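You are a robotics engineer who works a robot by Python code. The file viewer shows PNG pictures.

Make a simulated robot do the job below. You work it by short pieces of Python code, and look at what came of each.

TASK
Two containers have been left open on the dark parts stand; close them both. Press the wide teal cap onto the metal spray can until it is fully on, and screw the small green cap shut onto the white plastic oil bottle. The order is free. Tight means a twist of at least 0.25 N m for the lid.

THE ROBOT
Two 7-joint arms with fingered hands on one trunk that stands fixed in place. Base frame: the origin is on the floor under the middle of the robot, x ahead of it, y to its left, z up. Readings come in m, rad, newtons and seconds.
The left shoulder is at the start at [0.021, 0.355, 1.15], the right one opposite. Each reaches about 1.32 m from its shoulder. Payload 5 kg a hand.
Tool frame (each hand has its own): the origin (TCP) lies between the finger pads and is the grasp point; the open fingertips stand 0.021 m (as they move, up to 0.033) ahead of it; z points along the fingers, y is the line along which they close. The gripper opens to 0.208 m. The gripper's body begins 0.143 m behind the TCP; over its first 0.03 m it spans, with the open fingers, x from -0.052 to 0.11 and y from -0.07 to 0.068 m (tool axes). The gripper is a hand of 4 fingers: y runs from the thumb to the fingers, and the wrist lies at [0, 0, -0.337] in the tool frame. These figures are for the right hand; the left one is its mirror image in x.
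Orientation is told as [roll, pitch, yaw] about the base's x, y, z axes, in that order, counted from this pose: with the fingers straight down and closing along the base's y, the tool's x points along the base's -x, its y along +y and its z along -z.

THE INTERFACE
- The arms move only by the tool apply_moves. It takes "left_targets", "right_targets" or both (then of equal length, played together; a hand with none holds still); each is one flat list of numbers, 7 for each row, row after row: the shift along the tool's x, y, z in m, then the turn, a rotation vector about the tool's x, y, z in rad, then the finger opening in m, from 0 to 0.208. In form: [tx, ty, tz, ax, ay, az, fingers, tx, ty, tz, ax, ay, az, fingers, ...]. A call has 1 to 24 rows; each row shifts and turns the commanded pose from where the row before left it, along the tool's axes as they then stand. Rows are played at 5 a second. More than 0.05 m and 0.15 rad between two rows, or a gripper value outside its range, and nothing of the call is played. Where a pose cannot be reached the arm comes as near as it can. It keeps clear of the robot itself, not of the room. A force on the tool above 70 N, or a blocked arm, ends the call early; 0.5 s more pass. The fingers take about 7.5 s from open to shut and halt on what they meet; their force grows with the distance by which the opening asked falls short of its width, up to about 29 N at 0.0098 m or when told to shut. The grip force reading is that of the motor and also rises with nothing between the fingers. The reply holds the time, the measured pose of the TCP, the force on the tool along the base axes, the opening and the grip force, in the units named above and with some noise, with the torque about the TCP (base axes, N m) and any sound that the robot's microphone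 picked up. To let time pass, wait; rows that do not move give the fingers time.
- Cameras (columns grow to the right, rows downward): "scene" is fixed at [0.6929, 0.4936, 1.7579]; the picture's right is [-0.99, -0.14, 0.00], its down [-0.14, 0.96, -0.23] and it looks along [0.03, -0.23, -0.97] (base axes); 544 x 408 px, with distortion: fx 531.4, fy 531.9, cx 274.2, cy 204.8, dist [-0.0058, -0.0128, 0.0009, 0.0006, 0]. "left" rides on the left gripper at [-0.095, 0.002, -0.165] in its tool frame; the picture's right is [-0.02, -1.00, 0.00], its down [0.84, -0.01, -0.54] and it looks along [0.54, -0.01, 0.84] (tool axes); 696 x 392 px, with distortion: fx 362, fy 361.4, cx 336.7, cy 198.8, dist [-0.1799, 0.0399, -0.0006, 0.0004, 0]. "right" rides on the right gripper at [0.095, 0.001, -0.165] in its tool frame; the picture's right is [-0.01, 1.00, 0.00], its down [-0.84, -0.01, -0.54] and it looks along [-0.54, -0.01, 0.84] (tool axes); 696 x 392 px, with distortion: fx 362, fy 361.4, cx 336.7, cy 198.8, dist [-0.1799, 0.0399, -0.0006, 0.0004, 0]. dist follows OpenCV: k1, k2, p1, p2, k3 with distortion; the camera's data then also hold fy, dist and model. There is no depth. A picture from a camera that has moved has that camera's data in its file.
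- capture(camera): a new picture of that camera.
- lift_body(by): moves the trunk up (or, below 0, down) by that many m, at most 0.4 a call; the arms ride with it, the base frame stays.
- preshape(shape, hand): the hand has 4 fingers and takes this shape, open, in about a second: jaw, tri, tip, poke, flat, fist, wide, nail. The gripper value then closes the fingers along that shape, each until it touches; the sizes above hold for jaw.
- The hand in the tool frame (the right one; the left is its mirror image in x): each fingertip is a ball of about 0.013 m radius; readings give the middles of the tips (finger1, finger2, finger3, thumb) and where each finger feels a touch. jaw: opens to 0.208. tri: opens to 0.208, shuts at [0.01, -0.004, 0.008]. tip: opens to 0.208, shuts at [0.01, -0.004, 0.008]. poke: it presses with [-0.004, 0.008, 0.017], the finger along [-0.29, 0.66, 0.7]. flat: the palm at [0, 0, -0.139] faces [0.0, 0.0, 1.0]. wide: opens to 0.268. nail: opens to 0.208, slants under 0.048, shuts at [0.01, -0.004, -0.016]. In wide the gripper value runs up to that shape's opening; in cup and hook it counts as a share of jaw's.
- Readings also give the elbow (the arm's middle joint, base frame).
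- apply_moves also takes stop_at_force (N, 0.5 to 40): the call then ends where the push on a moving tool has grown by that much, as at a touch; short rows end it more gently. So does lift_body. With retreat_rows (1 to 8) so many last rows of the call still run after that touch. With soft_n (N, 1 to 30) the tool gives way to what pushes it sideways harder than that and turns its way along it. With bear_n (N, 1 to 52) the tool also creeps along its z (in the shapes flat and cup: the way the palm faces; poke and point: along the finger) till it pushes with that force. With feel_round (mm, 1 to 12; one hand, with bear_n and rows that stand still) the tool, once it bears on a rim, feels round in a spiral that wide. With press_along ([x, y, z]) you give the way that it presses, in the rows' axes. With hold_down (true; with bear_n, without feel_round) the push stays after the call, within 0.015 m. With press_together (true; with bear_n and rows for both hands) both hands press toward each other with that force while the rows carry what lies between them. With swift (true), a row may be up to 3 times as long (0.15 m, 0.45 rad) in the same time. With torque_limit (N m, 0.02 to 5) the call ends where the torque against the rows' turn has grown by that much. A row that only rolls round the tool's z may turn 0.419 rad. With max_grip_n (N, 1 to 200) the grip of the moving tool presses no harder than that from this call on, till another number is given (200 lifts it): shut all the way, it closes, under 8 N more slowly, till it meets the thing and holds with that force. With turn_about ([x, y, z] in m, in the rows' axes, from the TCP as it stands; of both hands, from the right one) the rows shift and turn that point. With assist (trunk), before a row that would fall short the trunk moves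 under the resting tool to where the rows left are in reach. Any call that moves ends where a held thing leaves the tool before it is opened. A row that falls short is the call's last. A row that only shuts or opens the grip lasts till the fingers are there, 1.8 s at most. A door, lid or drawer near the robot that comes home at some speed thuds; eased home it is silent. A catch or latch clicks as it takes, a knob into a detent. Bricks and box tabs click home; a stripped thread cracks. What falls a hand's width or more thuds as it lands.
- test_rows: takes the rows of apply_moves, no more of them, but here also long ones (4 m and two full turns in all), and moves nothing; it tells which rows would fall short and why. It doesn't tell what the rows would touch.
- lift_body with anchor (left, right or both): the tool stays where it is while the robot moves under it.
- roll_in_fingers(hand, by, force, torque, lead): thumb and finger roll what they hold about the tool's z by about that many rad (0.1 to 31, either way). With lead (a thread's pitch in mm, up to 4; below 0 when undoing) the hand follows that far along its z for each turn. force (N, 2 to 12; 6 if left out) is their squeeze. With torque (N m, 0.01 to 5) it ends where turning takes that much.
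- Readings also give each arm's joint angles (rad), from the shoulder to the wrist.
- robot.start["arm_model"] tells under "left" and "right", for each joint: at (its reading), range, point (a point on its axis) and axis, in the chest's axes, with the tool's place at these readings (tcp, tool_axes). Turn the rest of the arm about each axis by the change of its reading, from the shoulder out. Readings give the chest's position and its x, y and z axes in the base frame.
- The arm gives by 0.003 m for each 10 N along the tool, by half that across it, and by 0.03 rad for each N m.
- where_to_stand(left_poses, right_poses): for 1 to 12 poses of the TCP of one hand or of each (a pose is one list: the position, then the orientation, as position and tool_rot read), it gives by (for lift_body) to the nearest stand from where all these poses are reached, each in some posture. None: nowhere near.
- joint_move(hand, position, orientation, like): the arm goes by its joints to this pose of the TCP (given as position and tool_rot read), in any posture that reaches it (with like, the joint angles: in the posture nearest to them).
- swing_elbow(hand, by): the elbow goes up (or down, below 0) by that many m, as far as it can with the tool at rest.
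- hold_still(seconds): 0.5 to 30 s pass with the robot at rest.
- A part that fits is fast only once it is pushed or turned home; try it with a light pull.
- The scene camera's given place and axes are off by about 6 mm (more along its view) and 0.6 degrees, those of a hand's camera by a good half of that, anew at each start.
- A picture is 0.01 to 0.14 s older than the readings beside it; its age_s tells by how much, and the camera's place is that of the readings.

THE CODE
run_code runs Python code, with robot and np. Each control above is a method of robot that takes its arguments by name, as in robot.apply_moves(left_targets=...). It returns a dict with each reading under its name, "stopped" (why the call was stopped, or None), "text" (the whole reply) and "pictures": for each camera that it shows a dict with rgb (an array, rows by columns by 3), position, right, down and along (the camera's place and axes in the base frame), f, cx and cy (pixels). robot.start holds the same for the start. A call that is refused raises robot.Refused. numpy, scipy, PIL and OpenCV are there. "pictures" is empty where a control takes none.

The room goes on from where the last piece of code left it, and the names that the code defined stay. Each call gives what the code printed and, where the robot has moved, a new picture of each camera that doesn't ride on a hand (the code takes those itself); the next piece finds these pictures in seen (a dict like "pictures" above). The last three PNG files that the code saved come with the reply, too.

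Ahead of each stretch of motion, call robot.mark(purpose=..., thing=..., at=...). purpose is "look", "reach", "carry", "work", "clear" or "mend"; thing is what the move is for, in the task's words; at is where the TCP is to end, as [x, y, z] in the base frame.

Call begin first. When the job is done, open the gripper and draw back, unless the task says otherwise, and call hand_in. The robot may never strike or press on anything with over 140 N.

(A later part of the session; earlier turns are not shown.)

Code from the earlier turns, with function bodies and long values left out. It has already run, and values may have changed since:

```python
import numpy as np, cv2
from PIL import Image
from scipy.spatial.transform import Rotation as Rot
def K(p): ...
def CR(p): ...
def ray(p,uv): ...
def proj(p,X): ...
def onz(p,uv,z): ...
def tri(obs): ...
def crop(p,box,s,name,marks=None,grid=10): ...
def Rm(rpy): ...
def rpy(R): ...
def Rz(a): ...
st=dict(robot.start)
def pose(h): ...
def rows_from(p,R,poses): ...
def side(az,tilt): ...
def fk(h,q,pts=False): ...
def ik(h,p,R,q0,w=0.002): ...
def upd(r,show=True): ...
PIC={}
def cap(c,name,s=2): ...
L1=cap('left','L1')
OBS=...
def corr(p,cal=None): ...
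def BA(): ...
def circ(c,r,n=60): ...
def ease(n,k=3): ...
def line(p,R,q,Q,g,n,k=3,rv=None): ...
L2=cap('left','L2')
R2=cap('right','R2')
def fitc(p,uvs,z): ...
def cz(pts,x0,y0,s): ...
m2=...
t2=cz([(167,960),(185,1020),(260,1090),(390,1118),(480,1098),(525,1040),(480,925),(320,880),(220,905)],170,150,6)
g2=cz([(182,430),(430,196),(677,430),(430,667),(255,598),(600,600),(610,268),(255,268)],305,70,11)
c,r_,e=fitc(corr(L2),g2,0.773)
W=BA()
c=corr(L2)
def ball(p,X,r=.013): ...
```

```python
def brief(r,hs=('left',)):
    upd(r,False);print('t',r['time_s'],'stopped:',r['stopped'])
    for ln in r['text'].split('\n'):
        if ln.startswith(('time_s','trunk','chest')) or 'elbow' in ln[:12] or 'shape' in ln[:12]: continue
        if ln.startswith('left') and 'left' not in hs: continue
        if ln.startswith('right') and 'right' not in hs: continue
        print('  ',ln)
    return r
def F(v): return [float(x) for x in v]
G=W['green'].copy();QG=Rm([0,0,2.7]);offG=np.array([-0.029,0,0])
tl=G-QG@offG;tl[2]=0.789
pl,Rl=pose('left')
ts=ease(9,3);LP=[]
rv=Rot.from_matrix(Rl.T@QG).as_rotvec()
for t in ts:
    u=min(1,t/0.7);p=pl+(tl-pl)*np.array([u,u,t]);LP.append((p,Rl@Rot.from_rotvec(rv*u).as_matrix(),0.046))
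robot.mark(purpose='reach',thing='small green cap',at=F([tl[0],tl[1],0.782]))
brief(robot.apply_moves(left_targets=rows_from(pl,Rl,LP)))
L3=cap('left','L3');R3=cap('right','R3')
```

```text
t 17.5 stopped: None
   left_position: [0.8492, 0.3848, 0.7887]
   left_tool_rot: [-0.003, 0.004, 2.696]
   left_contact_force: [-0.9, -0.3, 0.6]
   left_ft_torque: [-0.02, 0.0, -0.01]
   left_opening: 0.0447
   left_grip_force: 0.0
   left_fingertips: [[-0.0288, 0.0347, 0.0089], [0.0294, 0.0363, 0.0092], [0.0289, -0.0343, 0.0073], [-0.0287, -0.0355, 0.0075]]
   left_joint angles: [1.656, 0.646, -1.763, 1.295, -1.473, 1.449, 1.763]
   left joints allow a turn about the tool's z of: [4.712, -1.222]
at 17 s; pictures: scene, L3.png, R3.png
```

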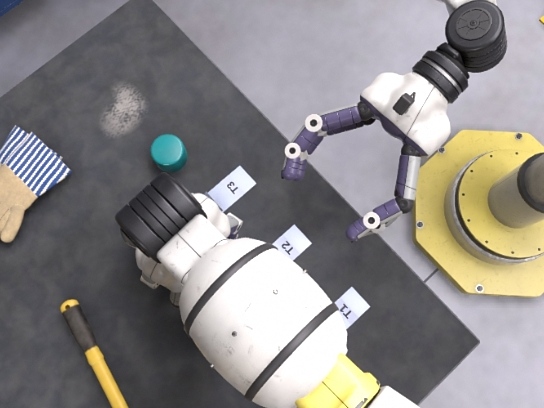

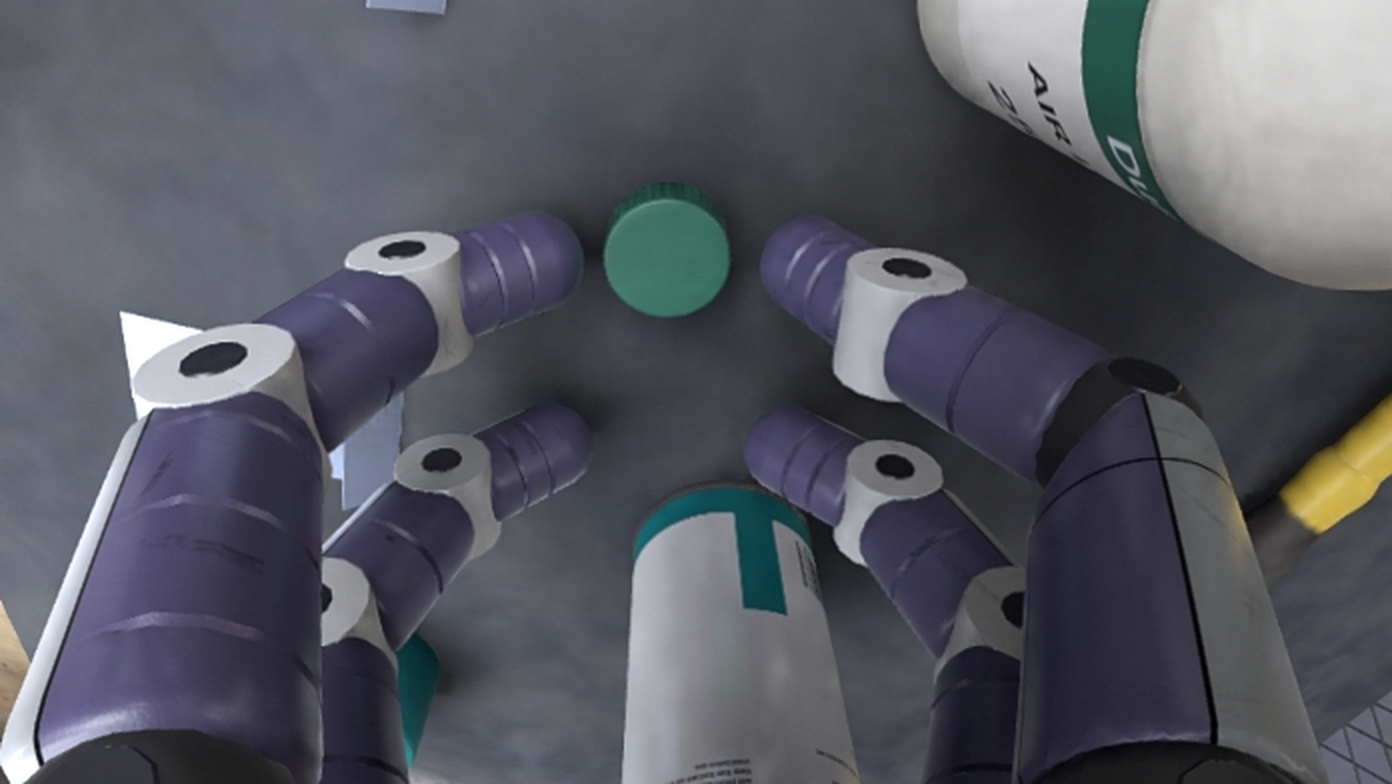

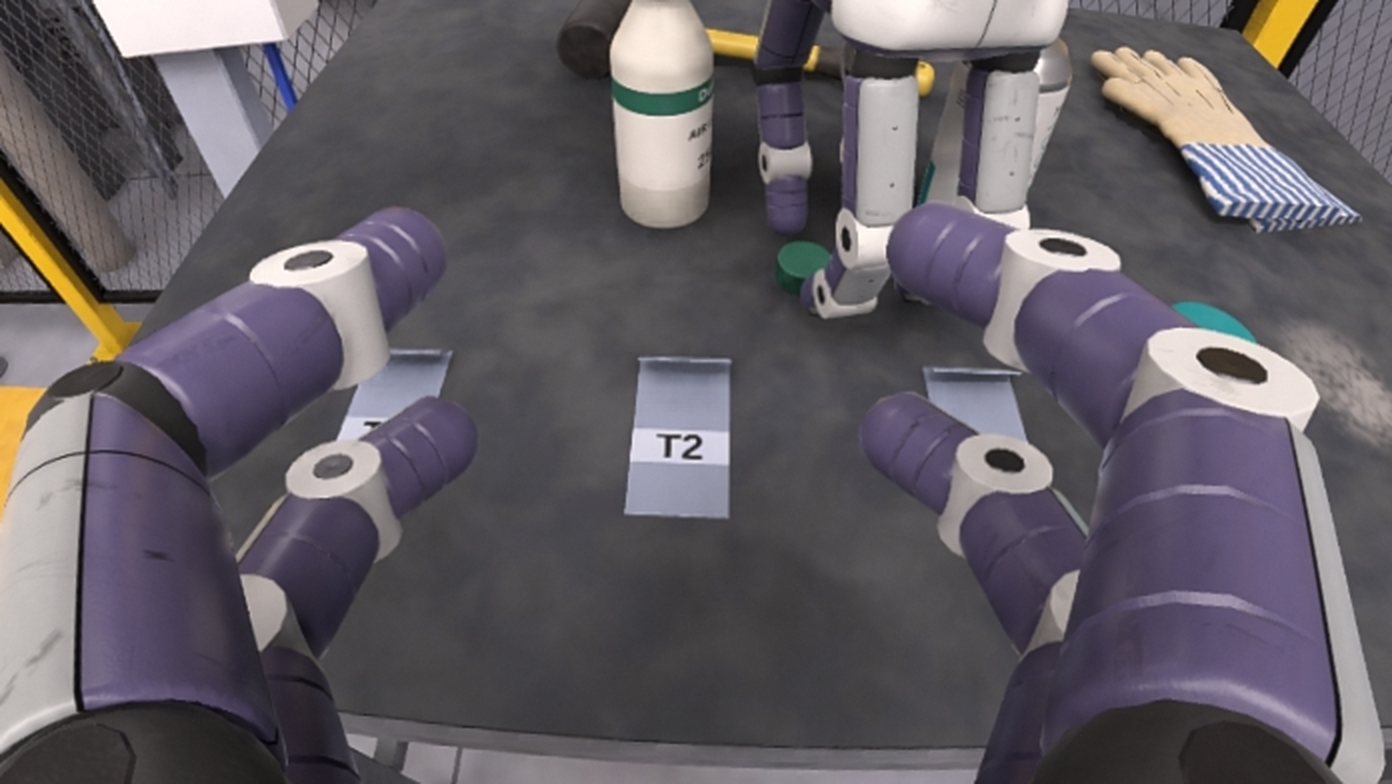

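```python
def greentop(p,box=(280,70,400,185)):
    x0,y0,x1,y1=box;im=p['rgb'][y0:y1,x0:x1].astype(float);s=4
    im=cv2.resize(im,None,fx=s,fy=s,interpolation=cv2.INTER_CUBIC)
    m=((im[...,1]-im[...,0]>25)&(im[...,1]>100)).astype(np.uint8)
    cs,_=cv2.findContours(m,cv2.RETR_EXTERNAL,cv2.CHAIN_APPROX_NONE);c=max(cs,key=cv2.contourArea)[::6,0]
    return (c+.5)/s-.5+[x0,y0]
uv=greentop(L3)
c,r_,e=fitc(corr(L3),uv,0.777);print(c,r_,e,L3['tR'].T@(c-L3['tp']))
OBS['green']['L3']=tuple(proj(corr(L3),c)[0]);OBS['lab']['L3']=(371.5,303.5)
W=BA()
c,r_,e=fitc(corr(L3),uv,W['green'][2]);print(c,r_,e,L3['tR'].T@(c-L3['tp']))
crop(L3,(240,70,440,185),5,'a.png',marks=np.vstack([uv]+[ball(corr(L3),L3['tp']+L3['tR']@t) for t in L3['tips']]))
```

```text
[0.8201 0.3949 0.777 ] 0.016076041977424856 0.00014660681733827182 [-0.0306  0.0035  0.0116]
scene [-0.0006 -0.0012 -0.0129 -0.0039  0.0041 -0.0046] [0.0031 0.0032 0.0031 0.0032 0.0031 0.0035]
left [-0.     -0.002  -0.0034  0.0011 -0.0012 -0.0011] [0.0008 0.001  0.0017 0.0012 0.0017 0.0027]
right [ 0.0009 -0.0007 -0.003   0.0002  0.0069 -0.0051] [0.0017 0.0014 0.0027 0.003  0.0044 0.0032]
table 0.7617402988506818 0.0015622965864274128 rms 0.625899799241603
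T3a [0.8021 0.1912 0.7619] [0.0011 0.0009 0.0016] {'S0': 0.1, 'R0': 0.3, 'L1': 0.2}
T3b [0.7632 0.2231 0.7619] [0.001  0.0008 0.0016] {'S0': 0.0, 'R0': 0.2, 'L1': 0.2}
T3c [0.8654 0.2686 0.7617] [0.001  0.0011 0.0016] {'S0': 0.3, 'L1': 0.2}
T3d [0.8273 0.3001 0.7618] [0.0008 0.0009 0.0016] {'S0': 0.4, 'L1': 0.4, 'L2': 0.3}
T2a [0.6792 0.2927 0.7617] [0.0008 0.0007 0.0016] {'S0': 0.2, 'L1': 0.4, 'L2': 0.3, 'R2': 0.0}
T2c [0.7434 0.3701 0.7617] [0.0007 0.0007 0.0016] {'S0': 0.4, 'L1': 0.2, 'L2': 0.1}
T1a [0.5543 0.3955 0.7617] [0.0008 0.0007 0.0016] {'S0': 0.3, 'R0': 0.2, 'L0': 0.3}
T1b [0.5159 0.4272 0.7617] [0.0008 0.0008 0.0016] {'S0': 0.4, 'R0': 0.1, 'L0': 0.1}
teal [0.94   0.1933 0.8055] [0.0012 0.0012 0.0018] {'S0': 0.2, 'R0': 0.1, 'L1': 0.5, 'L2': 0.2}
nozzle [0.9381 0.3628 0.9218] [0.001  0.0011 0.0019] {'S0': 0.4, 'R0': 0.8, 'L1': 0.4, 'L2': 0.2}
green [0.8215 0.3949 0.7773] [0.0008 0.0008 0.0019] {'S0': 0.4, 'L1': 0.4, 'L2': 0.9, 'R2': 0.2, 'L3': 1.7}
mouth [0.7978 0.5056 0.9303] [0.0007 0.0008 0.002 ] {'S0': 0.1, 'L1': 0.1, 'L2': 0.0}
T2b [0.6401 0.325  0.7617] [0.0009 0.0008 0.0016] {'S0': 0.3, 'R2': 0.1}
lab [0.9114 0.3774 0.8161] [0.0019 0.0011 0.0026] {'L2': 0.9, 'L1': 0.5, 'L3': 0.3}
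[0.8206 0.3947 0.7773] 0.01613485901510167 0.00014616375089210245 [-0.0302  0.0034  0.0113]
at 17 s; pictures: a.png
```

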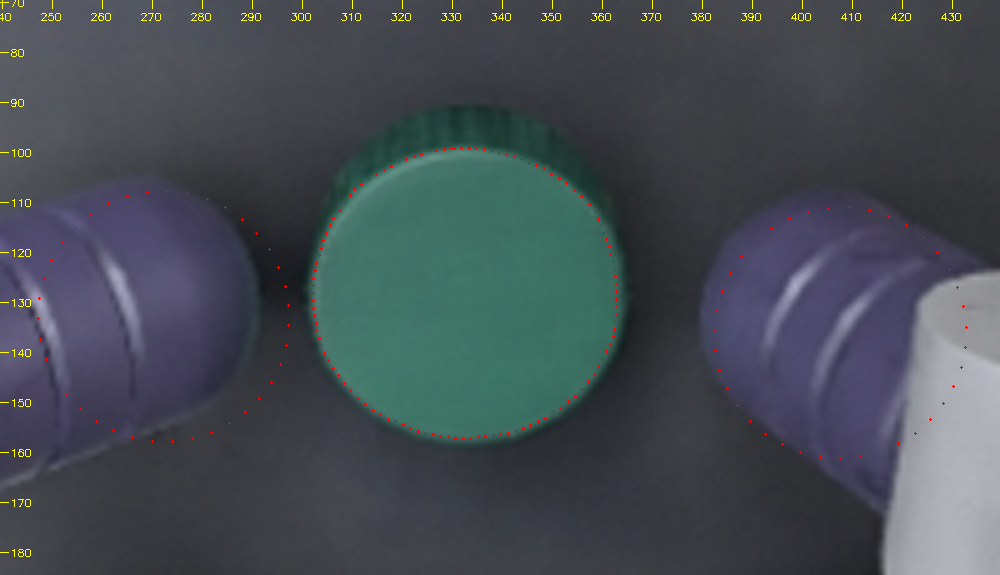

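```python
for n in ('L1','L2','L3','R2','R3'):
    p=PIC[n];print(n,p['tR'].T@(p['position']-p['tp']),Rot.from_matrix(p['tR'].T@CR(p)).as_rotvec(),p['age_s'])
for n,h in (('L0','left'),('R0','right')):
    p=PIC[n];R=Rm(robot.start[h+'_tool_rot']);print(n,R.T@(p['position']-robot.start[h+'_position']),Rot.from_matrix(R.T@CR(p)).as_rotvec())
r=robot.capture(camera='left');print(r.keys())
old=L3
L3=cap('left','L3');print(old['position'],L3['position'],old['along'],L3['along'])
uv=greentop(L3);print(uv.mean(0),greentop(old).mean(0))
```

```text
L1 [-0.0954  0.0013 -0.1644] [-0.4428  0.4511 -1.5363] 0.019
L2 [-0.0952  0.0001 -0.1654] [-0.4441  0.4505 -1.5378] 0.042
L3 [-0.0969  0.0023 -0.1648] [-0.4411  0.4507 -1.5397] 0.044
R2 [ 0.095   0.0014 -0.165 ] [-0.4401 -0.4507  1.5369] 0.044
R3 [ 0.0946  0.0024 -0.1652] [-0.444  -0.449   1.5397] 0.046
L0 [-0.0947  0.0009 -0.1654] [-0.4425  0.4506 -1.5377]
R0 [ 0.0955  0.0003 -0.1658] [-0.4438 -0.451   1.5392]
dict_keys(['stopped', 'text', 'taken', 'pictures'])
[0.76   0.4243 0.9531] [0.76   0.4243 0.9531] [ 0.4937 -0.222  -0.8408] [ 0.4937 -0.222  -0.8408]
[332.625  127.9677] [332.6185 127.8924]
at 17 s; pictures: L3.png
```

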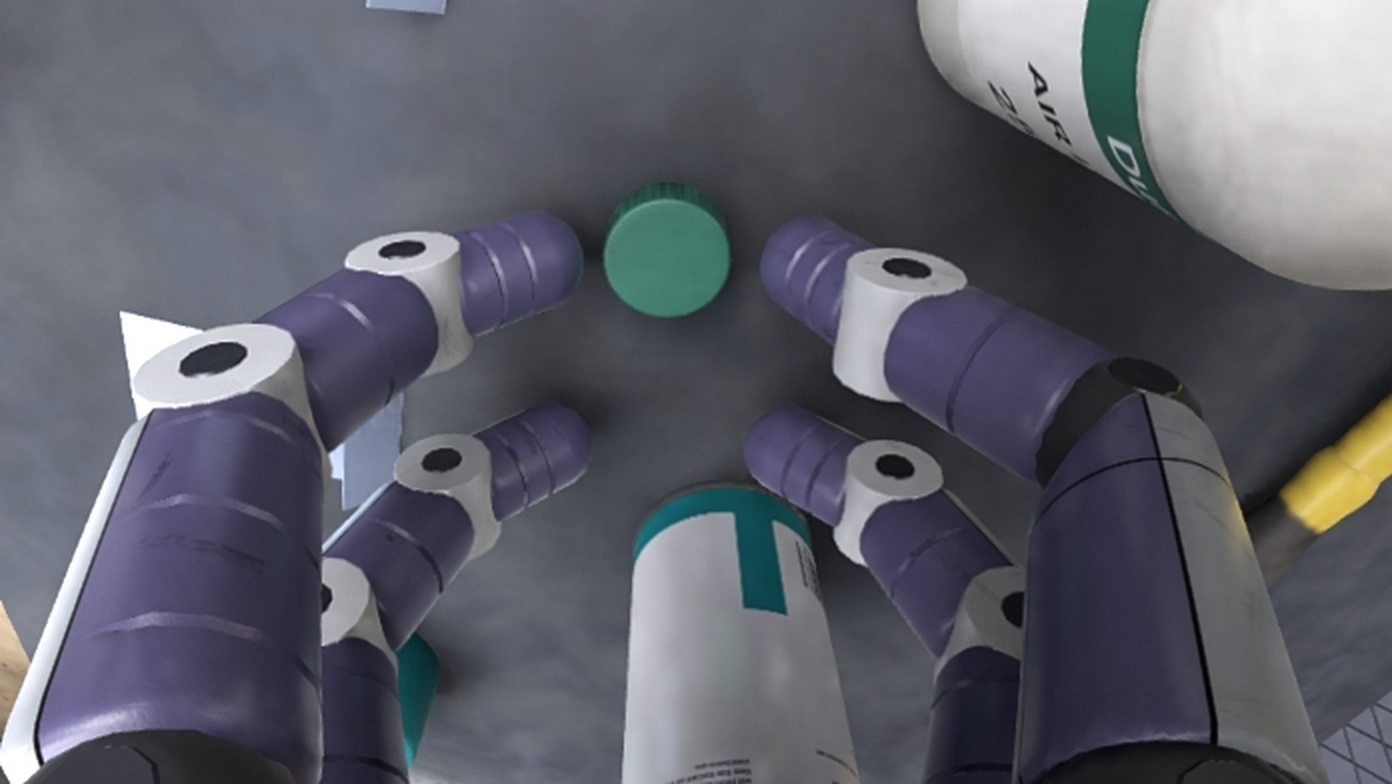

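```python
MNT={'left':(np.array([-0.095,0.0015,-0.165]),Rot.from_rotvec([-0.4428,0.4507,-1.5378]).as_matrix()),
     'right':(np.array([0.095,0.0012,-0.165]),Rot.from_rotvec([-0.4428,-0.4503,1.5385]).as_matrix())}
def settool(p):
    t,M=MNT[p['cam']];p['tR']=CR(p)@M.T;p['tp']=p['position']-p['tR']@t
for p in PIC.values():
    if p['cam']!='scene': settool(p)
def cap(c,name,s=2):
    p=dict(robot.capture(camera=c)['pictures'][c]);p['cam']=c
    if c!='scene': settool(p);p['tips']=np.array(st[c+'_fingertips'])
    PIC[name]=p
    if s: im=Image.fromarray(p['rgb']); im.resize((im.width*s,im.height*s),Image.LANCZOS).save(name+'.png')
    return p
print(L3['tp'],rpy(L3['tR']))
rows=[0,0.001,0.002,0,0,0,0.046]+[0,0,0.001,0,0,0,0.046]*8
brief(robot.apply_moves(left_targets=rows,stop_at_force=3))
L4=cap('left','L4')
print(L4['tp'],rpy(L4['tR']))
uv=greentop(L4);c,r_,e=fitc(corr(L4),uv,W['green'][2]);print(c,r_,e,L4['tR'].T@(c-L4['tp']))
crop(L4,(240,70,440,185),5,'a.png',marks=np.vstack([uv]+[ball(corr(L4),L4['tp']+L4['tR']@t) for t in L4['tips']]))
```

```text
[0.8471 0.3852 0.7884] [-0.0035  0.0028  2.6979]
t 19.1 stopped: stopped in row 6 (left hand): the force on the tool changed by as much as was asked; the commanded pose now lies on the row's line, as far along as the tool got
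   left_position: [0.8484, 0.3832, 0.7834]
   left_tool_rot: [-0.003, 0.004, 2.696]
   left_contact_force: [-0.9, -0.1, 0.4]
   left_ft_torque: [-0.01, -0.01, -0.01]
   left_opening: 0.0448
   left_grip_force: 0.0
   left_fingertips: [[-0.029, 0.0357, 0.0073], [0.0294, 0.0363, 0.0092], [0.0289, -0.0343, 0.0073], [-0.0287, -0.0355, 0.0075]]
   left_touch: [[-0.0354, 0.0336, 0.0237], -, -, -]
   left_joint angles: [1.649, 0.642, -1.765, 1.293, -1.475, 1.443, 1.765]
   left joints allow a turn about the tool's z of: [4.712, -1.222]
   stopped in row 6 (left hand): the force on the tool changed by as much as was asked; the commanded pose now lies on the row's line, as far along as the tool got
[0.8466 0.3825 0.7832] [-0.0018  0.0032  2.6965]
[0.82   0.3942 0.7773] 0.016024630684534122 0.00023863176609066175 [-0.0291  0.0009  0.0058]
at 19 s; pictures: scene, L4.png, a.png
```

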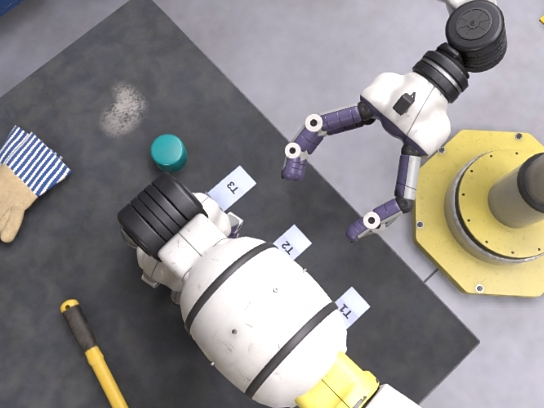

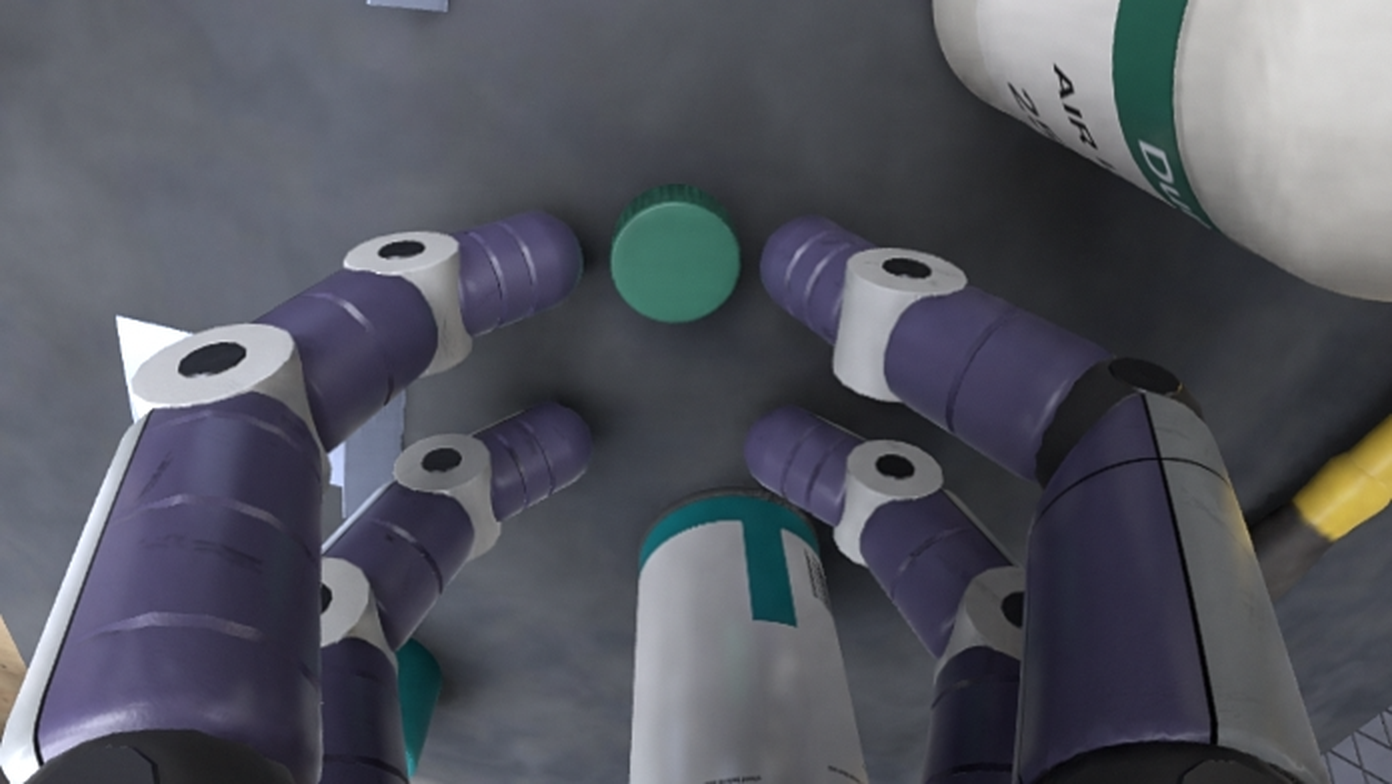

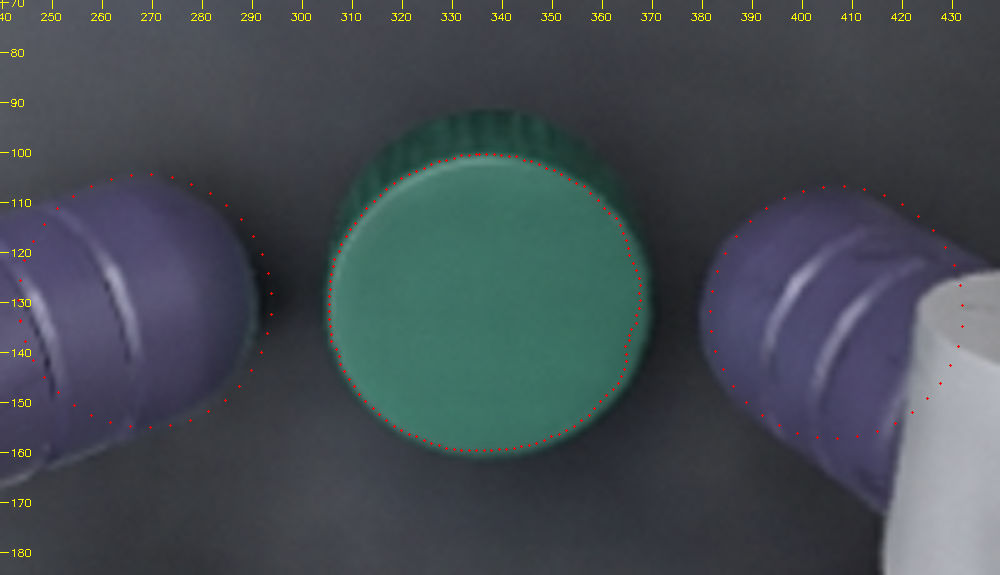

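```python
brief(robot.apply_moves(left_targets=[0,0,0,0,0,0,0.020]*2,max_grip_n=12))
L5=cap('left','L5',0);R5=cap('right','R5',0)
print(L5['tp'],rpy(L5['tR']))
uv=greentop(L5);c,r_,e=fitc(corr(L5),uv,W['green'][2]);print(c,r_,e,L5['tR'].T@(c-L5['tp']))
crop(L5,(220,70,460,270),4,'a.png',marks=np.vstack([uv]+[ball(corr(L5),L5['tp']+L5['tR']@t) for t in L5['tips']]))
crop(R5,(360,80,460,170),9,'b.png')
```

```text
t 20.3 stopped: None
   left_position: [0.8491, 0.3835, 0.7844]
   left_tool_rot: [-0.003, 0.005, 2.696]
   left_contact_force: [-0.7, 0.0, 0.4]
   left_mean force: [0.15, -0.13, 0.38]
   left_ft_torque: [-0.01, 0.04, 0.01]
   left_opening: 0.027
   left_grip_force: 11.9
   left_fingertips: [[-0.0283, 0.0282, 0.0078], [0.0291, 0.013, 0.003], [0.0292, -0.0121, 0.0038], [-0.029, -0.0266, 0.0075]]
   left_touch: [[-0.0294, 0.0179, 0.008], -, -, [-0.0292, -0.0161, 0.0074]]
   left_joint angles: [1.649, 0.642, -1.765, 1.292, -1.477, 1.443, 1.763]
   left joints allow a turn about the tool's z of: [4.712, -1.222]
[0.8481 0.3837 0.7838] [-0.0036  0.0065  2.6971]
[0.8212 0.3937 0.7773] 0.01581424858234902 0.0009600837115268171 [-0.0287  0.0025  0.0064]
at 20 s; pictures: scene, a.png, b.png
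```

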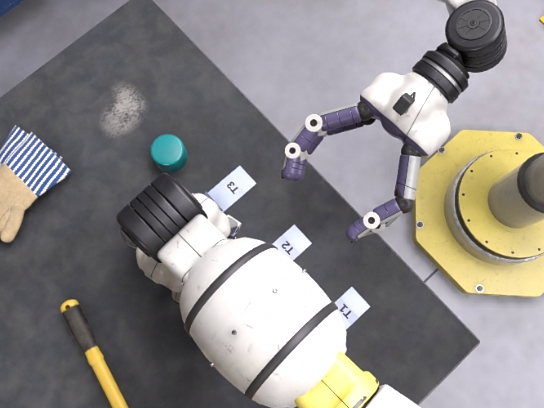

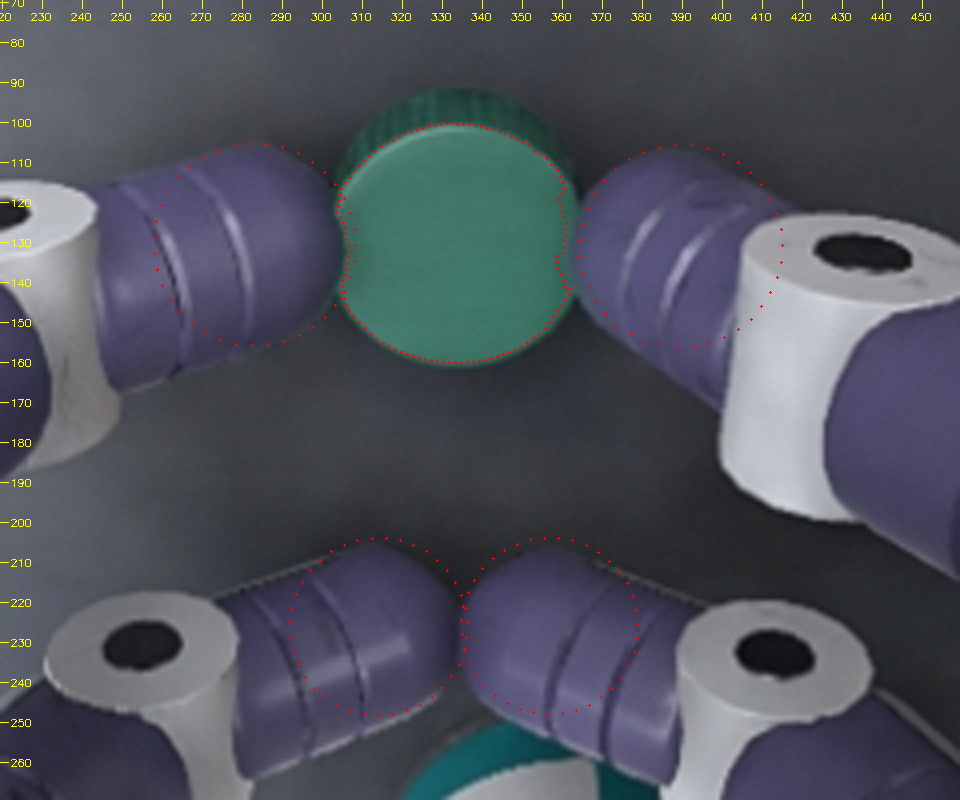

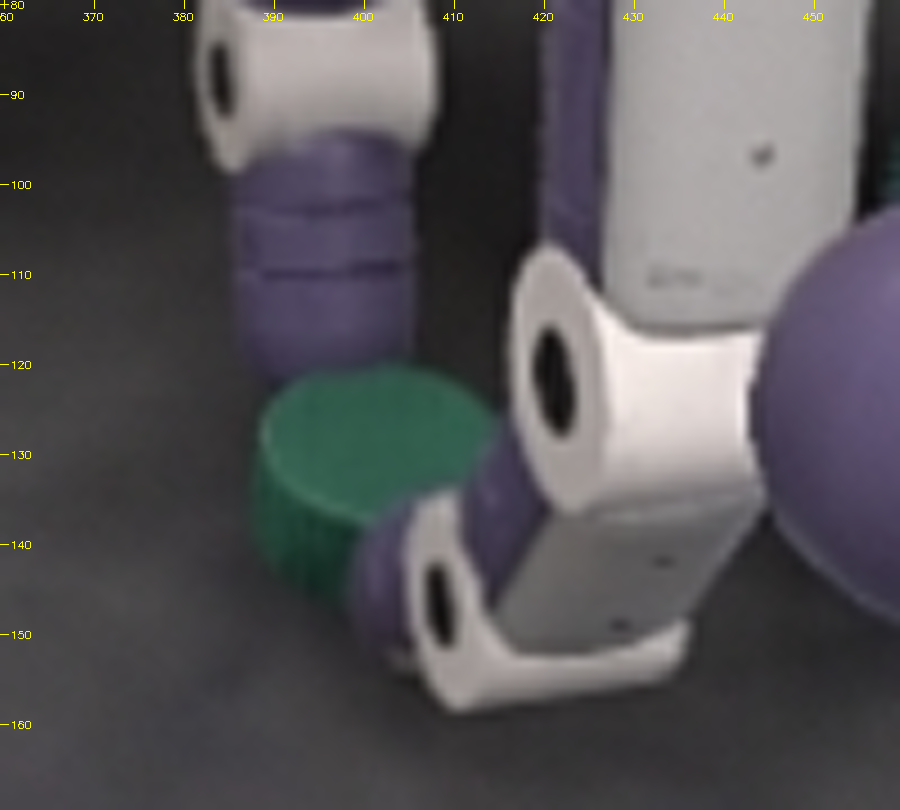

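```python
for n,a,b in (('DIP',(201,124),(411.5,150)),('PIP',(106,178.5),(423,121))):
    X,e=tri([(corr(L3),a),(corr(R3),b)]);print(n,L3['tR'].T@(X-L3['tp']),e)
print('flap',tri([(corr(L2),(234.5,30.5)),(corr(L1),(278.7,29.3)),(corr(R2),(364.8,178.7))]))
M=W['mouth'].copy()
QB=side(np.radians(54),np.radians(12))
B=np.array([M[0],M[1],0.814])-0.007*QB[:,2]
pr,Rr_=R5['tp'],R5['tR']
print(B,robot.test_rows(right_targets=rows_from(pr,Rr_,[(B-.1*QB[:,2]+[0,0,.01],QB,.1)]))['text'])
```

```text
DIP [-0.0394  0.063  -0.0139] [np.float64(0.0011085461226368956), np.float64(0.0011085461226369644)]
PIP [-0.0416  0.0792 -0.068 ] [np.float64(0.0006907870089658074), np.float64(0.0006907870089655878)]
flap (array([0.7338, 0.3591, 0.7782]), [np.float64(0.0003085033593719764), np.float64(0.0002777815586811916), np.float64(0.00012056185091651501)])
[0.7937 0.5001 0.8155] every row is in reach
right fingertips at the last pose, as now bent (base frame): [[0.801, 0.393, 0.872], [0.793, 0.384, 0.816], [0.68, 0.466, 0.816], [0.687, 0.475, 0.872]]
at 20 s; pictures: scene
```

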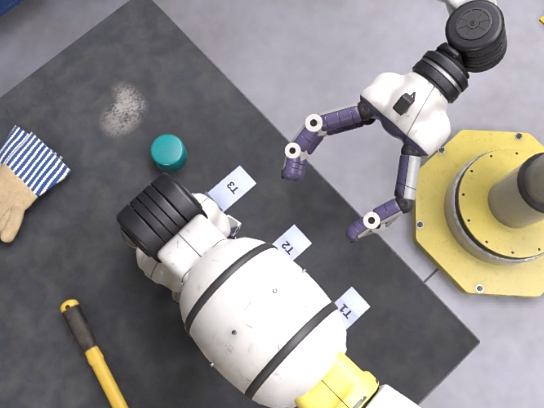

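```python
def sm(t): t=np.clip(t,0,1);return t*t*(3-2*t)
pl,Rl=L5['tp'],L5['tR']
offG=np.array([-0.029,0.001,0])
c0=pl+Rl@offG;y0=rpy(Rl)[2];YAW=3.9
LP=[];RP=[]
rvr=Rot.from_matrix(Rr_.T@QB).as_rotvec()
for i in range(1,25):
    u=sm((i-8)/13);z=c0[2]+(1.0-c0[2])*sm(i/11)
    Q=Rm([0,0,y0+(YAW-y0)*u]) if i>3 else Rl
    c=np.r_[c0[:2]+(M[:2]-c0[:2])*u,z];LP.append((c-Q@offG,Q,0.020))
    w=sm((i-7)/17)
    RP.append((pr+(B-pr)*w,Rr_@Rot.from_rotvec(rvr*w).as_matrix(),0.10))
a,b=rows_from(pl,Rl,LP),rows_from(pr,Rr_,RP)
t=robot.test_rows(left_targets=a,right_targets=b)['text'];print(t)
if t.startswith('every'):
    robot.mark(purpose='carry',thing='small green cap to the oil bottle; right hand reaches to hold the bottle',at=F(LP[-1][0]))
    brief(robot.apply_moves(left_targets=a,right_targets=b),('left','right'))
    L6=cap('left','L6');R6=cap('right','R6')
```

```text
every row is in reach
left fingertips at the last pose, as now bent (base frame): [[0.818, 0.486, 0.992], [0.849, 0.538, 0.996], [0.833, 0.555, 0.997], [0.781, 0.525, 0.992]]
right fingertips at the last pose, as now bent (base frame): [[0.858, 0.472, 0.841], [0.851, 0.463, 0.785], [0.738, 0.545, 0.785], [0.745, 0.555, 0.841]]
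t 25.7 stopped: None
   left_position: [0.8206, 0.5258, 1.0006]
   left_tool_rot: [-0.004, -0.002, -2.387]
   left_contact_force: [-0.6, -0.7, 0.1]
   left_ft_torque: [0.03, 0.04, -0.02]
   left_opening: 0.027
   left_grip_force: 12.0
   left_fingertips: [[-0.0283, 0.0282, 0.0078], [0.0291, 0.013, 0.003], [0.0292, -0.0121, 0.0038], [-0.029, -0.0266, 0.0075]]
   left_touch: [[-0.0288, 0.018, 0.0076], -, -, [-0.0303, -0.0158, 0.0084]]
   left_joint angles: [1.913, 0.792, -1.763, 1.243, -1.361, 1.7, 2.77]
   right_position: [0.7929, 0.5021, 0.8151]
   right_tool_rot: [-0.01, 1.361, -2.208]
   right_contact_force: [0.7, -0.6, 0.1]
   right_ft_torque: [-0.08, 0.02, 0.06]
   right_opening: 0.0998
   right_grip_force: 0.1
   right_fingertips: [[0.029, 0.0617, 0.0074], [-0.0284, 0.062, 0.0078], [-0.0291, -0.0625, 0.0082], [0.0295, -0.0627, 0.0073]]
   right_joint angles: [1.019, -0.218, -1.391, 1.129, -0.019, -0.414, 2.58]
   left joints allow a turn about the tool's z of: [5.76, -0.175]
   right joints allow a turn about the tool's z of: [0.873, -1.571]
at 26 s; pictures: scene, L6.png, R6.png
```

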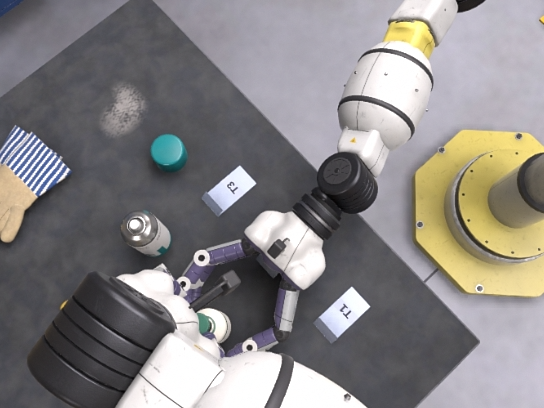

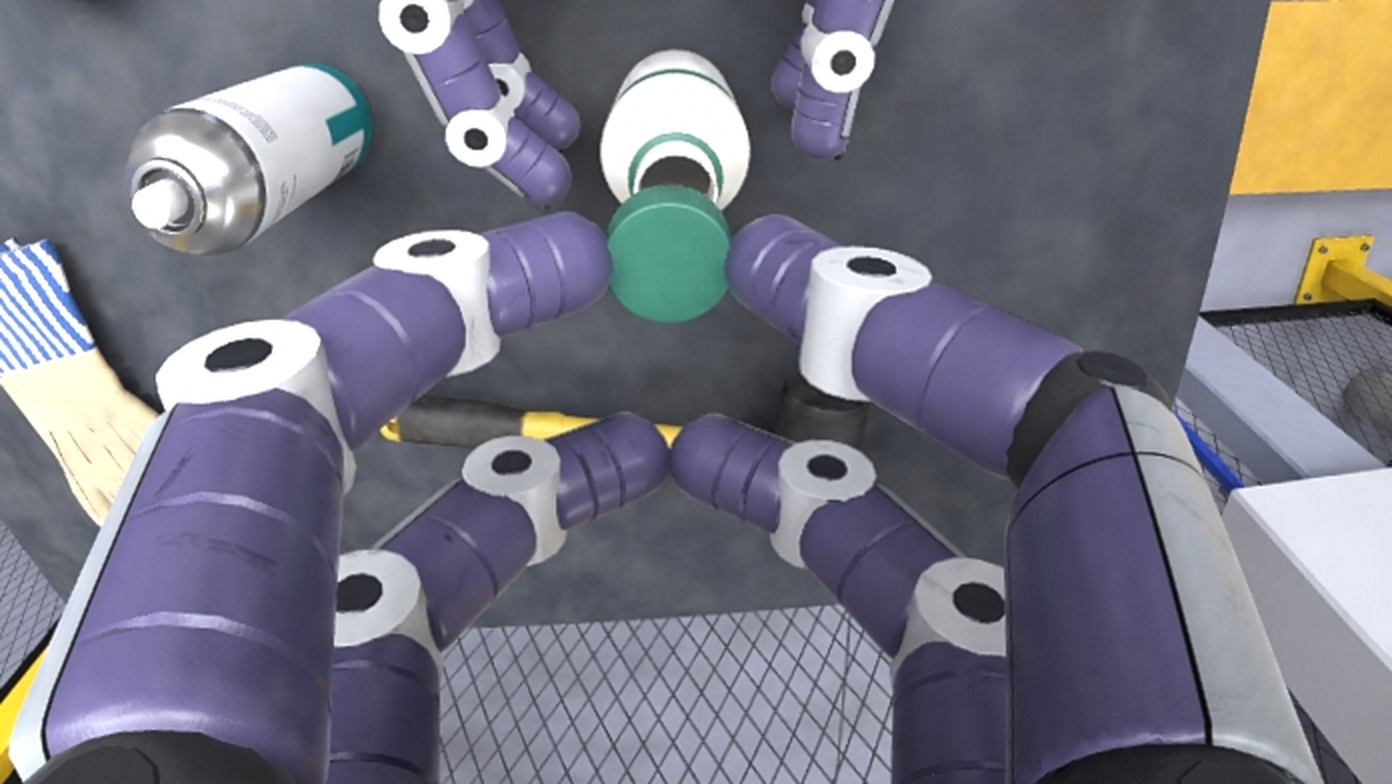

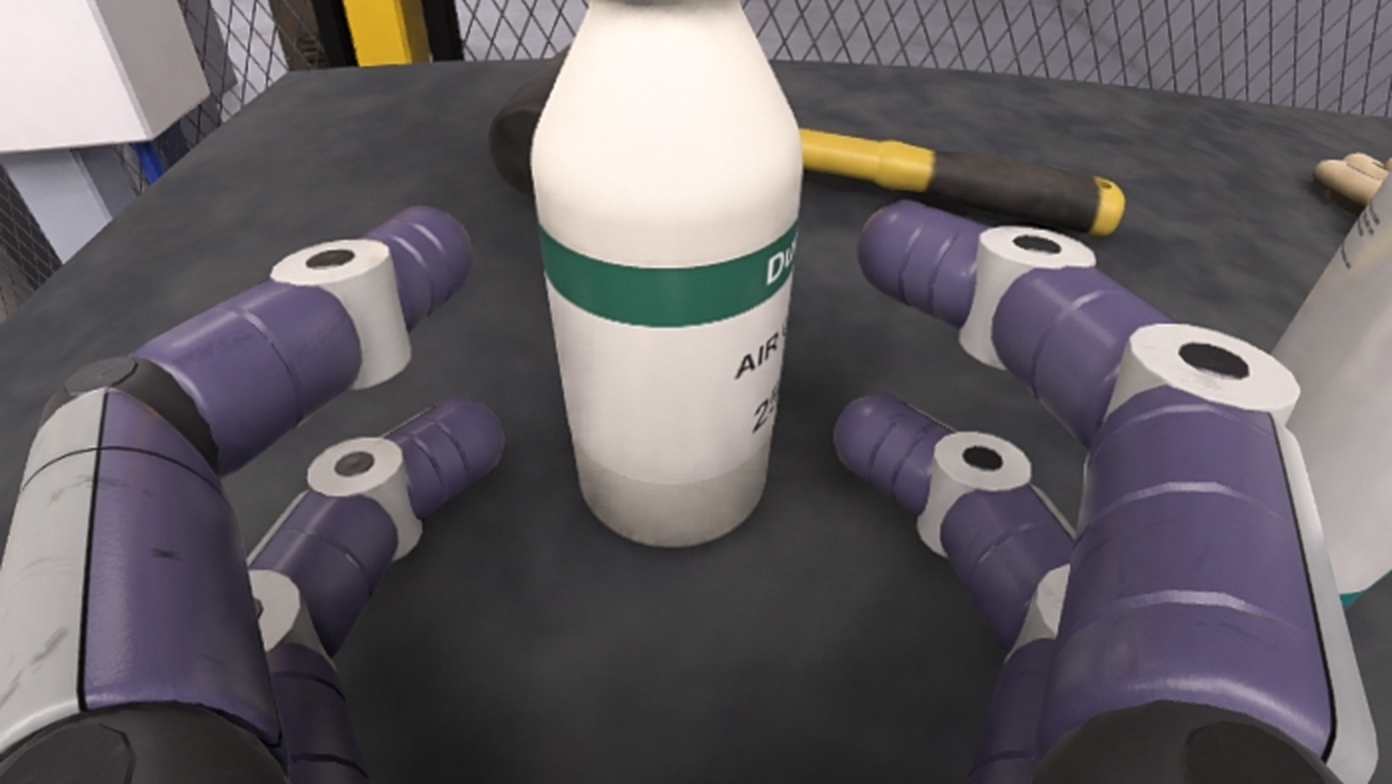

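```python
robot.mark(purpose='reach',thing='white plastic oil bottle (hold it steady)',at=F(B))
brief(robot.apply_moves(right_targets=[0,0,0,0,0,0,0.046]*2,max_grip_n=20),('right',))
L7=cap('left','L7',0);R7=cap('right','R7')
print(L7['tp'],rpy(L7['tR']),L7['tp']+L7['tR']@offG)
crop(L7,(270,15,400,170),7,'a.png',marks=proj(corr(L7),circ(M,.014)))
crop(L6,(270,15,400,170),7,'b.png',marks=proj(corr(L6),circ(M,.014)))
```

```text
t 27.3 stopped: None
   right_position: [0.7926, 0.5023, 0.8144]
   right_tool_rot: [-0.003, 1.359, -2.196]
   right_contact_force: [1.9, 1.3, 0.2]
   right_mean force: [0.51, -0.25, 0.04]
   right_ft_torque: [-0.02, -0.05, 0.07]
   right_opening: 0.0547
   right_grip_force: 20.0
   right_fingertips: [[0.0292, 0.0379, 0.008], [-0.0293, 0.0385, 0.0086], [-0.0286, -0.0368, 0.0069], [0.0286, -0.0384, 0.0075]]
   right_touch: [[0.029, 0.0286, 0.0063], [-0.0285, 0.0301, 0.0108], [-0.028, -0.0279, 0.0086], [0.029, -0.0289, 0.0039]]
   right_joint angles: [1.019, -0.218, -1.393, 1.129, -0.017, -0.415, 2.578]
   right joints allow a turn about the tool's z of: [0.873, -1.571]
[0.819  0.5261 0.9998] [-0.0029 -0.0027 -2.3814] [0.7986 0.5054 0.9999]
at 27 s; pictures: scene, R7.png, a.png, b.png
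```

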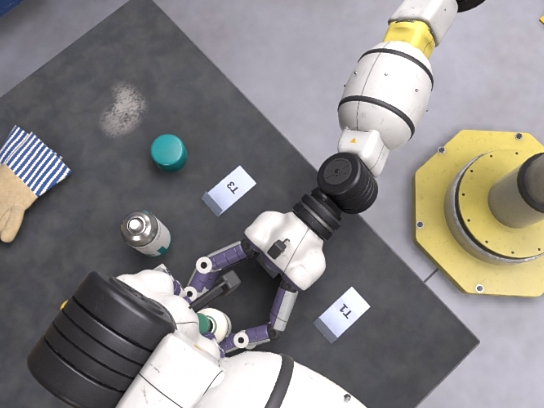

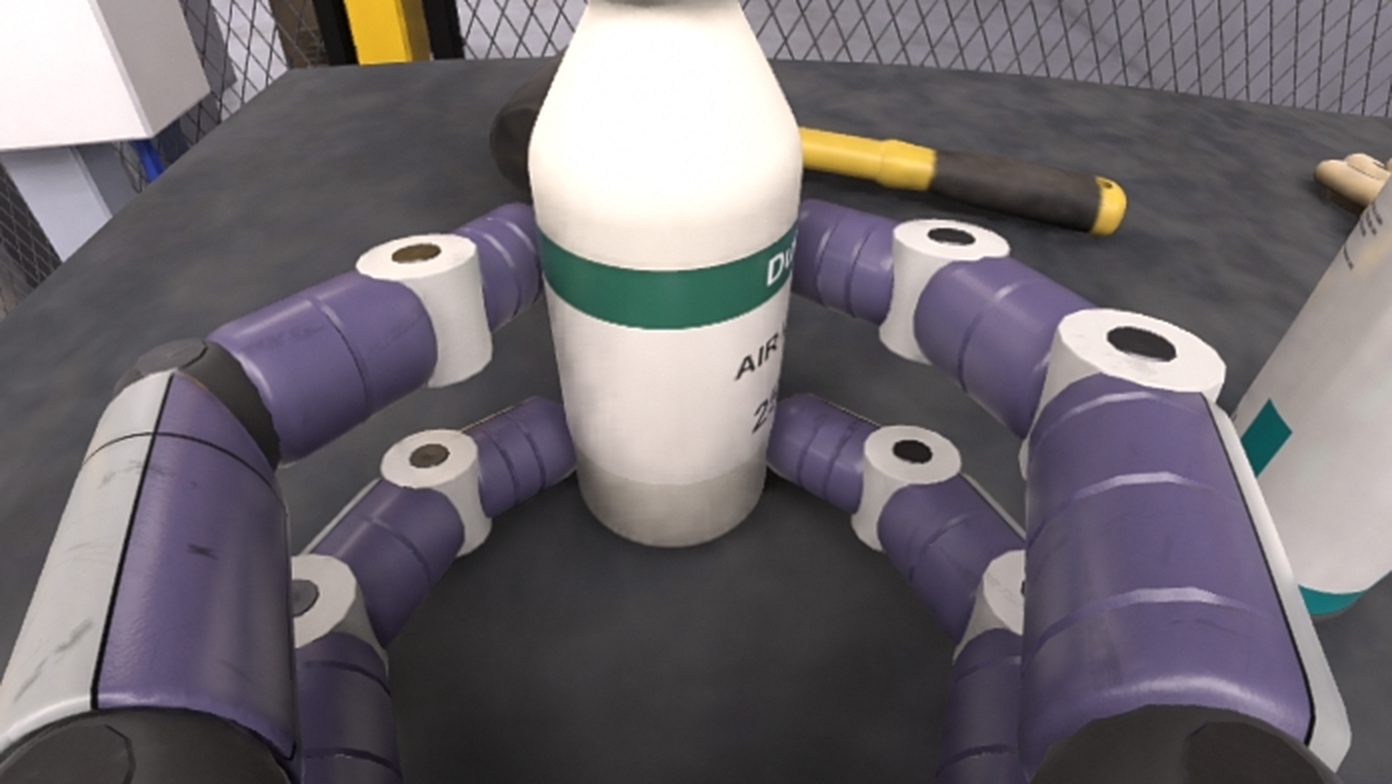

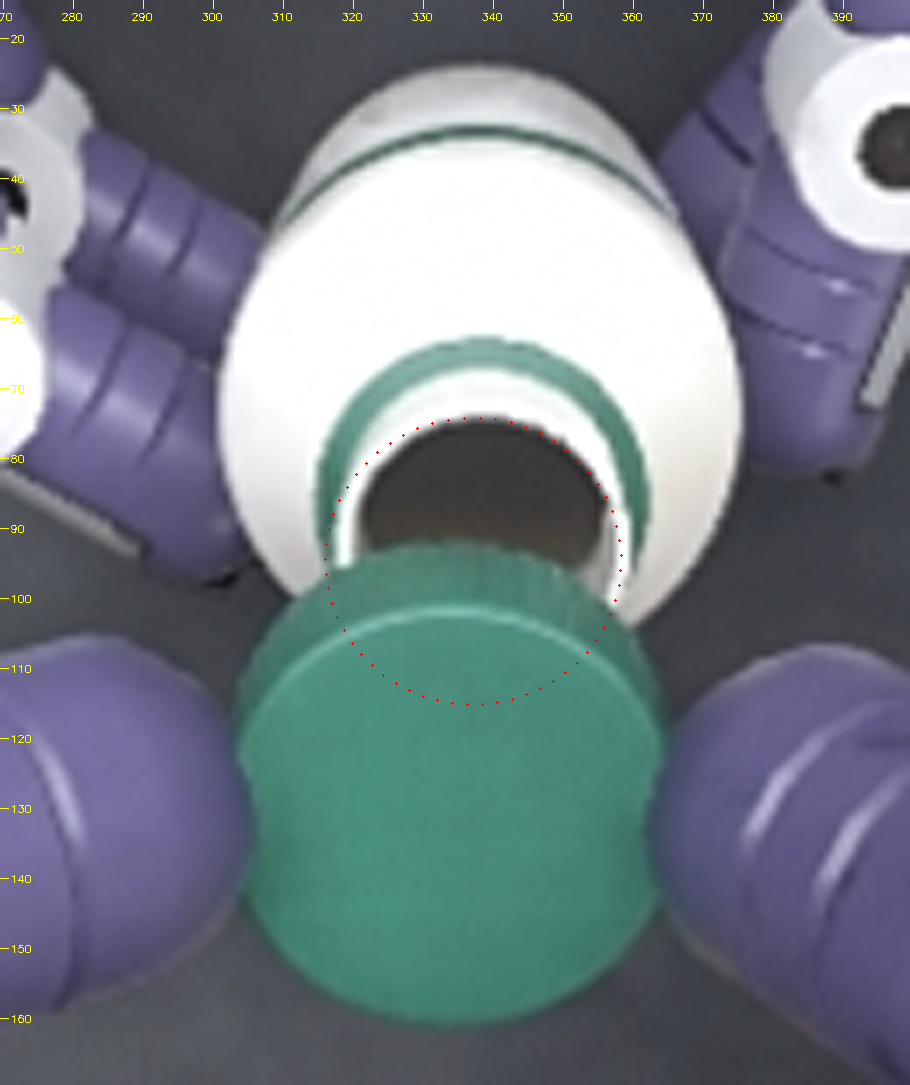

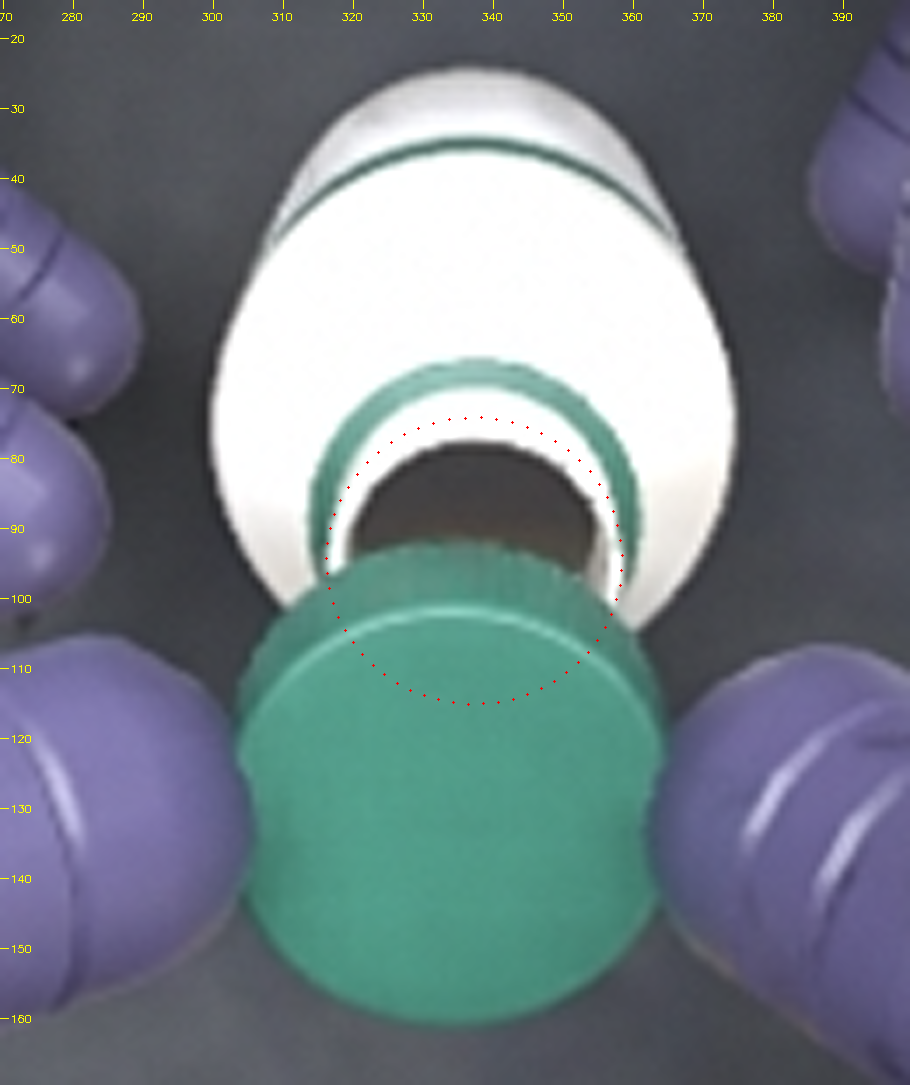

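```python
c7=corr(L7)
mi=cz([(354,545),(359,510),(378,468),(410,438),(450,421),(485,417),(530,426),(570,452),(600,490),(614,535),(613,575)],270,15,7)
m,r_,e=fitc(c7,mi,0.929);print(m,r_,e);mt=L7['tR'].T@(m-L7['tp']);print(mt)
ct=cz([(238,745),(265,690),(320,640),(390,612),(450,606),(520,615),(590,650),(645,710),(650,915),(610,965),(540,1010),(455,1026),(370,1010),(290,962),(252,910)],270,15,7)
c,r_,e=fitc(c7,ct,L7['tp'][2]-0.0075);print(c,r_,e);ctool=L7['tR'].T@(c-L7['tp']);print(ctool)
cb=cz([(238,715),(262,645),(310,588),(380,550),(455,540),(530,555),(600,595),(645,655),(663,715)],270,15,7)
c,r_,e=fitc(c7,cb,L7['tp'][2]-0.0232);print(c,r_,e,L7['tR'].T@(c-L7['tp']))
gr=cz([(316,520),(325,440),(360,385),(420,347),(482,336),(550,350),(610,395),(642,450),(650,505)],270,15,7)
for z in (0.905,0.91,0.915): print(fitc(c7,gr,z))
```

```text
[0.7962 0.5054 0.929 ] 0.012431811118637727 0.0001305036510913659
[-0.0306 -0.0005  0.0709]
[0.8001 0.5053 0.9923] 0.016598530267622036 0.00010454796535960962
[-0.0279  0.0021  0.0076]
[0.8002 0.5053 0.9766] 0.01694674982192448 5.19370278150213e-05 [-0.0279  0.0022  0.0233]
(array([0.7977, 0.5069, 0.905 ]), np.float64(0.017421378526703148), np.float64(7.16618976889661e-05))
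(array([0.7968, 0.5059, 0.91  ]), np.float64(0.017088832146186932), np.float64(7.029398615072687e-05))
(array([0.7958, 0.5049, 0.915 ]), np.float64(0.01675628576568119), np.float64(6.892607461246319e-05))
at 27 s; pictures: none, as the robot has not moved
```

```python
pl,Rl=L7['tp'],L7['tR']
tl=pl+np.array([-0.0038,0.0001,0]);tl[2]=0.959
robot.mark(purpose='carry',thing='small green cap onto the oil bottle',at=F([tl[0],tl[1],0.943]))
brief(robot.apply_moves(left_targets=rows_from(pl,Rl,line(pl,Rl,tl,Rl,0.020,6,2))),('left',))
L8=cap('left','L8',0);R8=cap('right','R8',0)
print(L8['tp'],rpy(L8['tR']),'cap',L8['tp']+L8['tR']@ctool)
crop(L8,(270,15,400,170),7,'a.png',marks=proj(corr(L8),circ([0.7964,0.5055,0.912],.017)))
```

```text
t 29.0 stopped: None
   left_position: [0.8155, 0.5273, 0.9588]
   left_tool_rot: [-0.004, -0.002, -2.387]
   left_contact_force: [0.0, -0.3, 0.4]
   left_ft_torque: [-0.01, 0.01, -0.02]
   left_opening: 0.027
   left_grip_force: 11.6
   left_fingertips: [[-0.0283, 0.0282, 0.0078], [0.0291, 0.013, 0.003], [0.0292, -0.0121, 0.0038], [-0.029, -0.0266, 0.0075]]
   left_touch: [[-0.0287, 0.0179, 0.008], -, -, [-0.03, -0.0162, 0.0077]]
   left_joint angles: [1.871, 0.817, -1.768, 1.29, -1.381, 1.653, 2.789]
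   left joints allow a turn about the tool's z of: [5.76, -0.175]
[0.8144 0.5264 0.9578] [-0.0047 -0.0032 -2.3835] cap [0.7956 0.5057 0.9503]
at 29 s; pictures: scene, a.png
```

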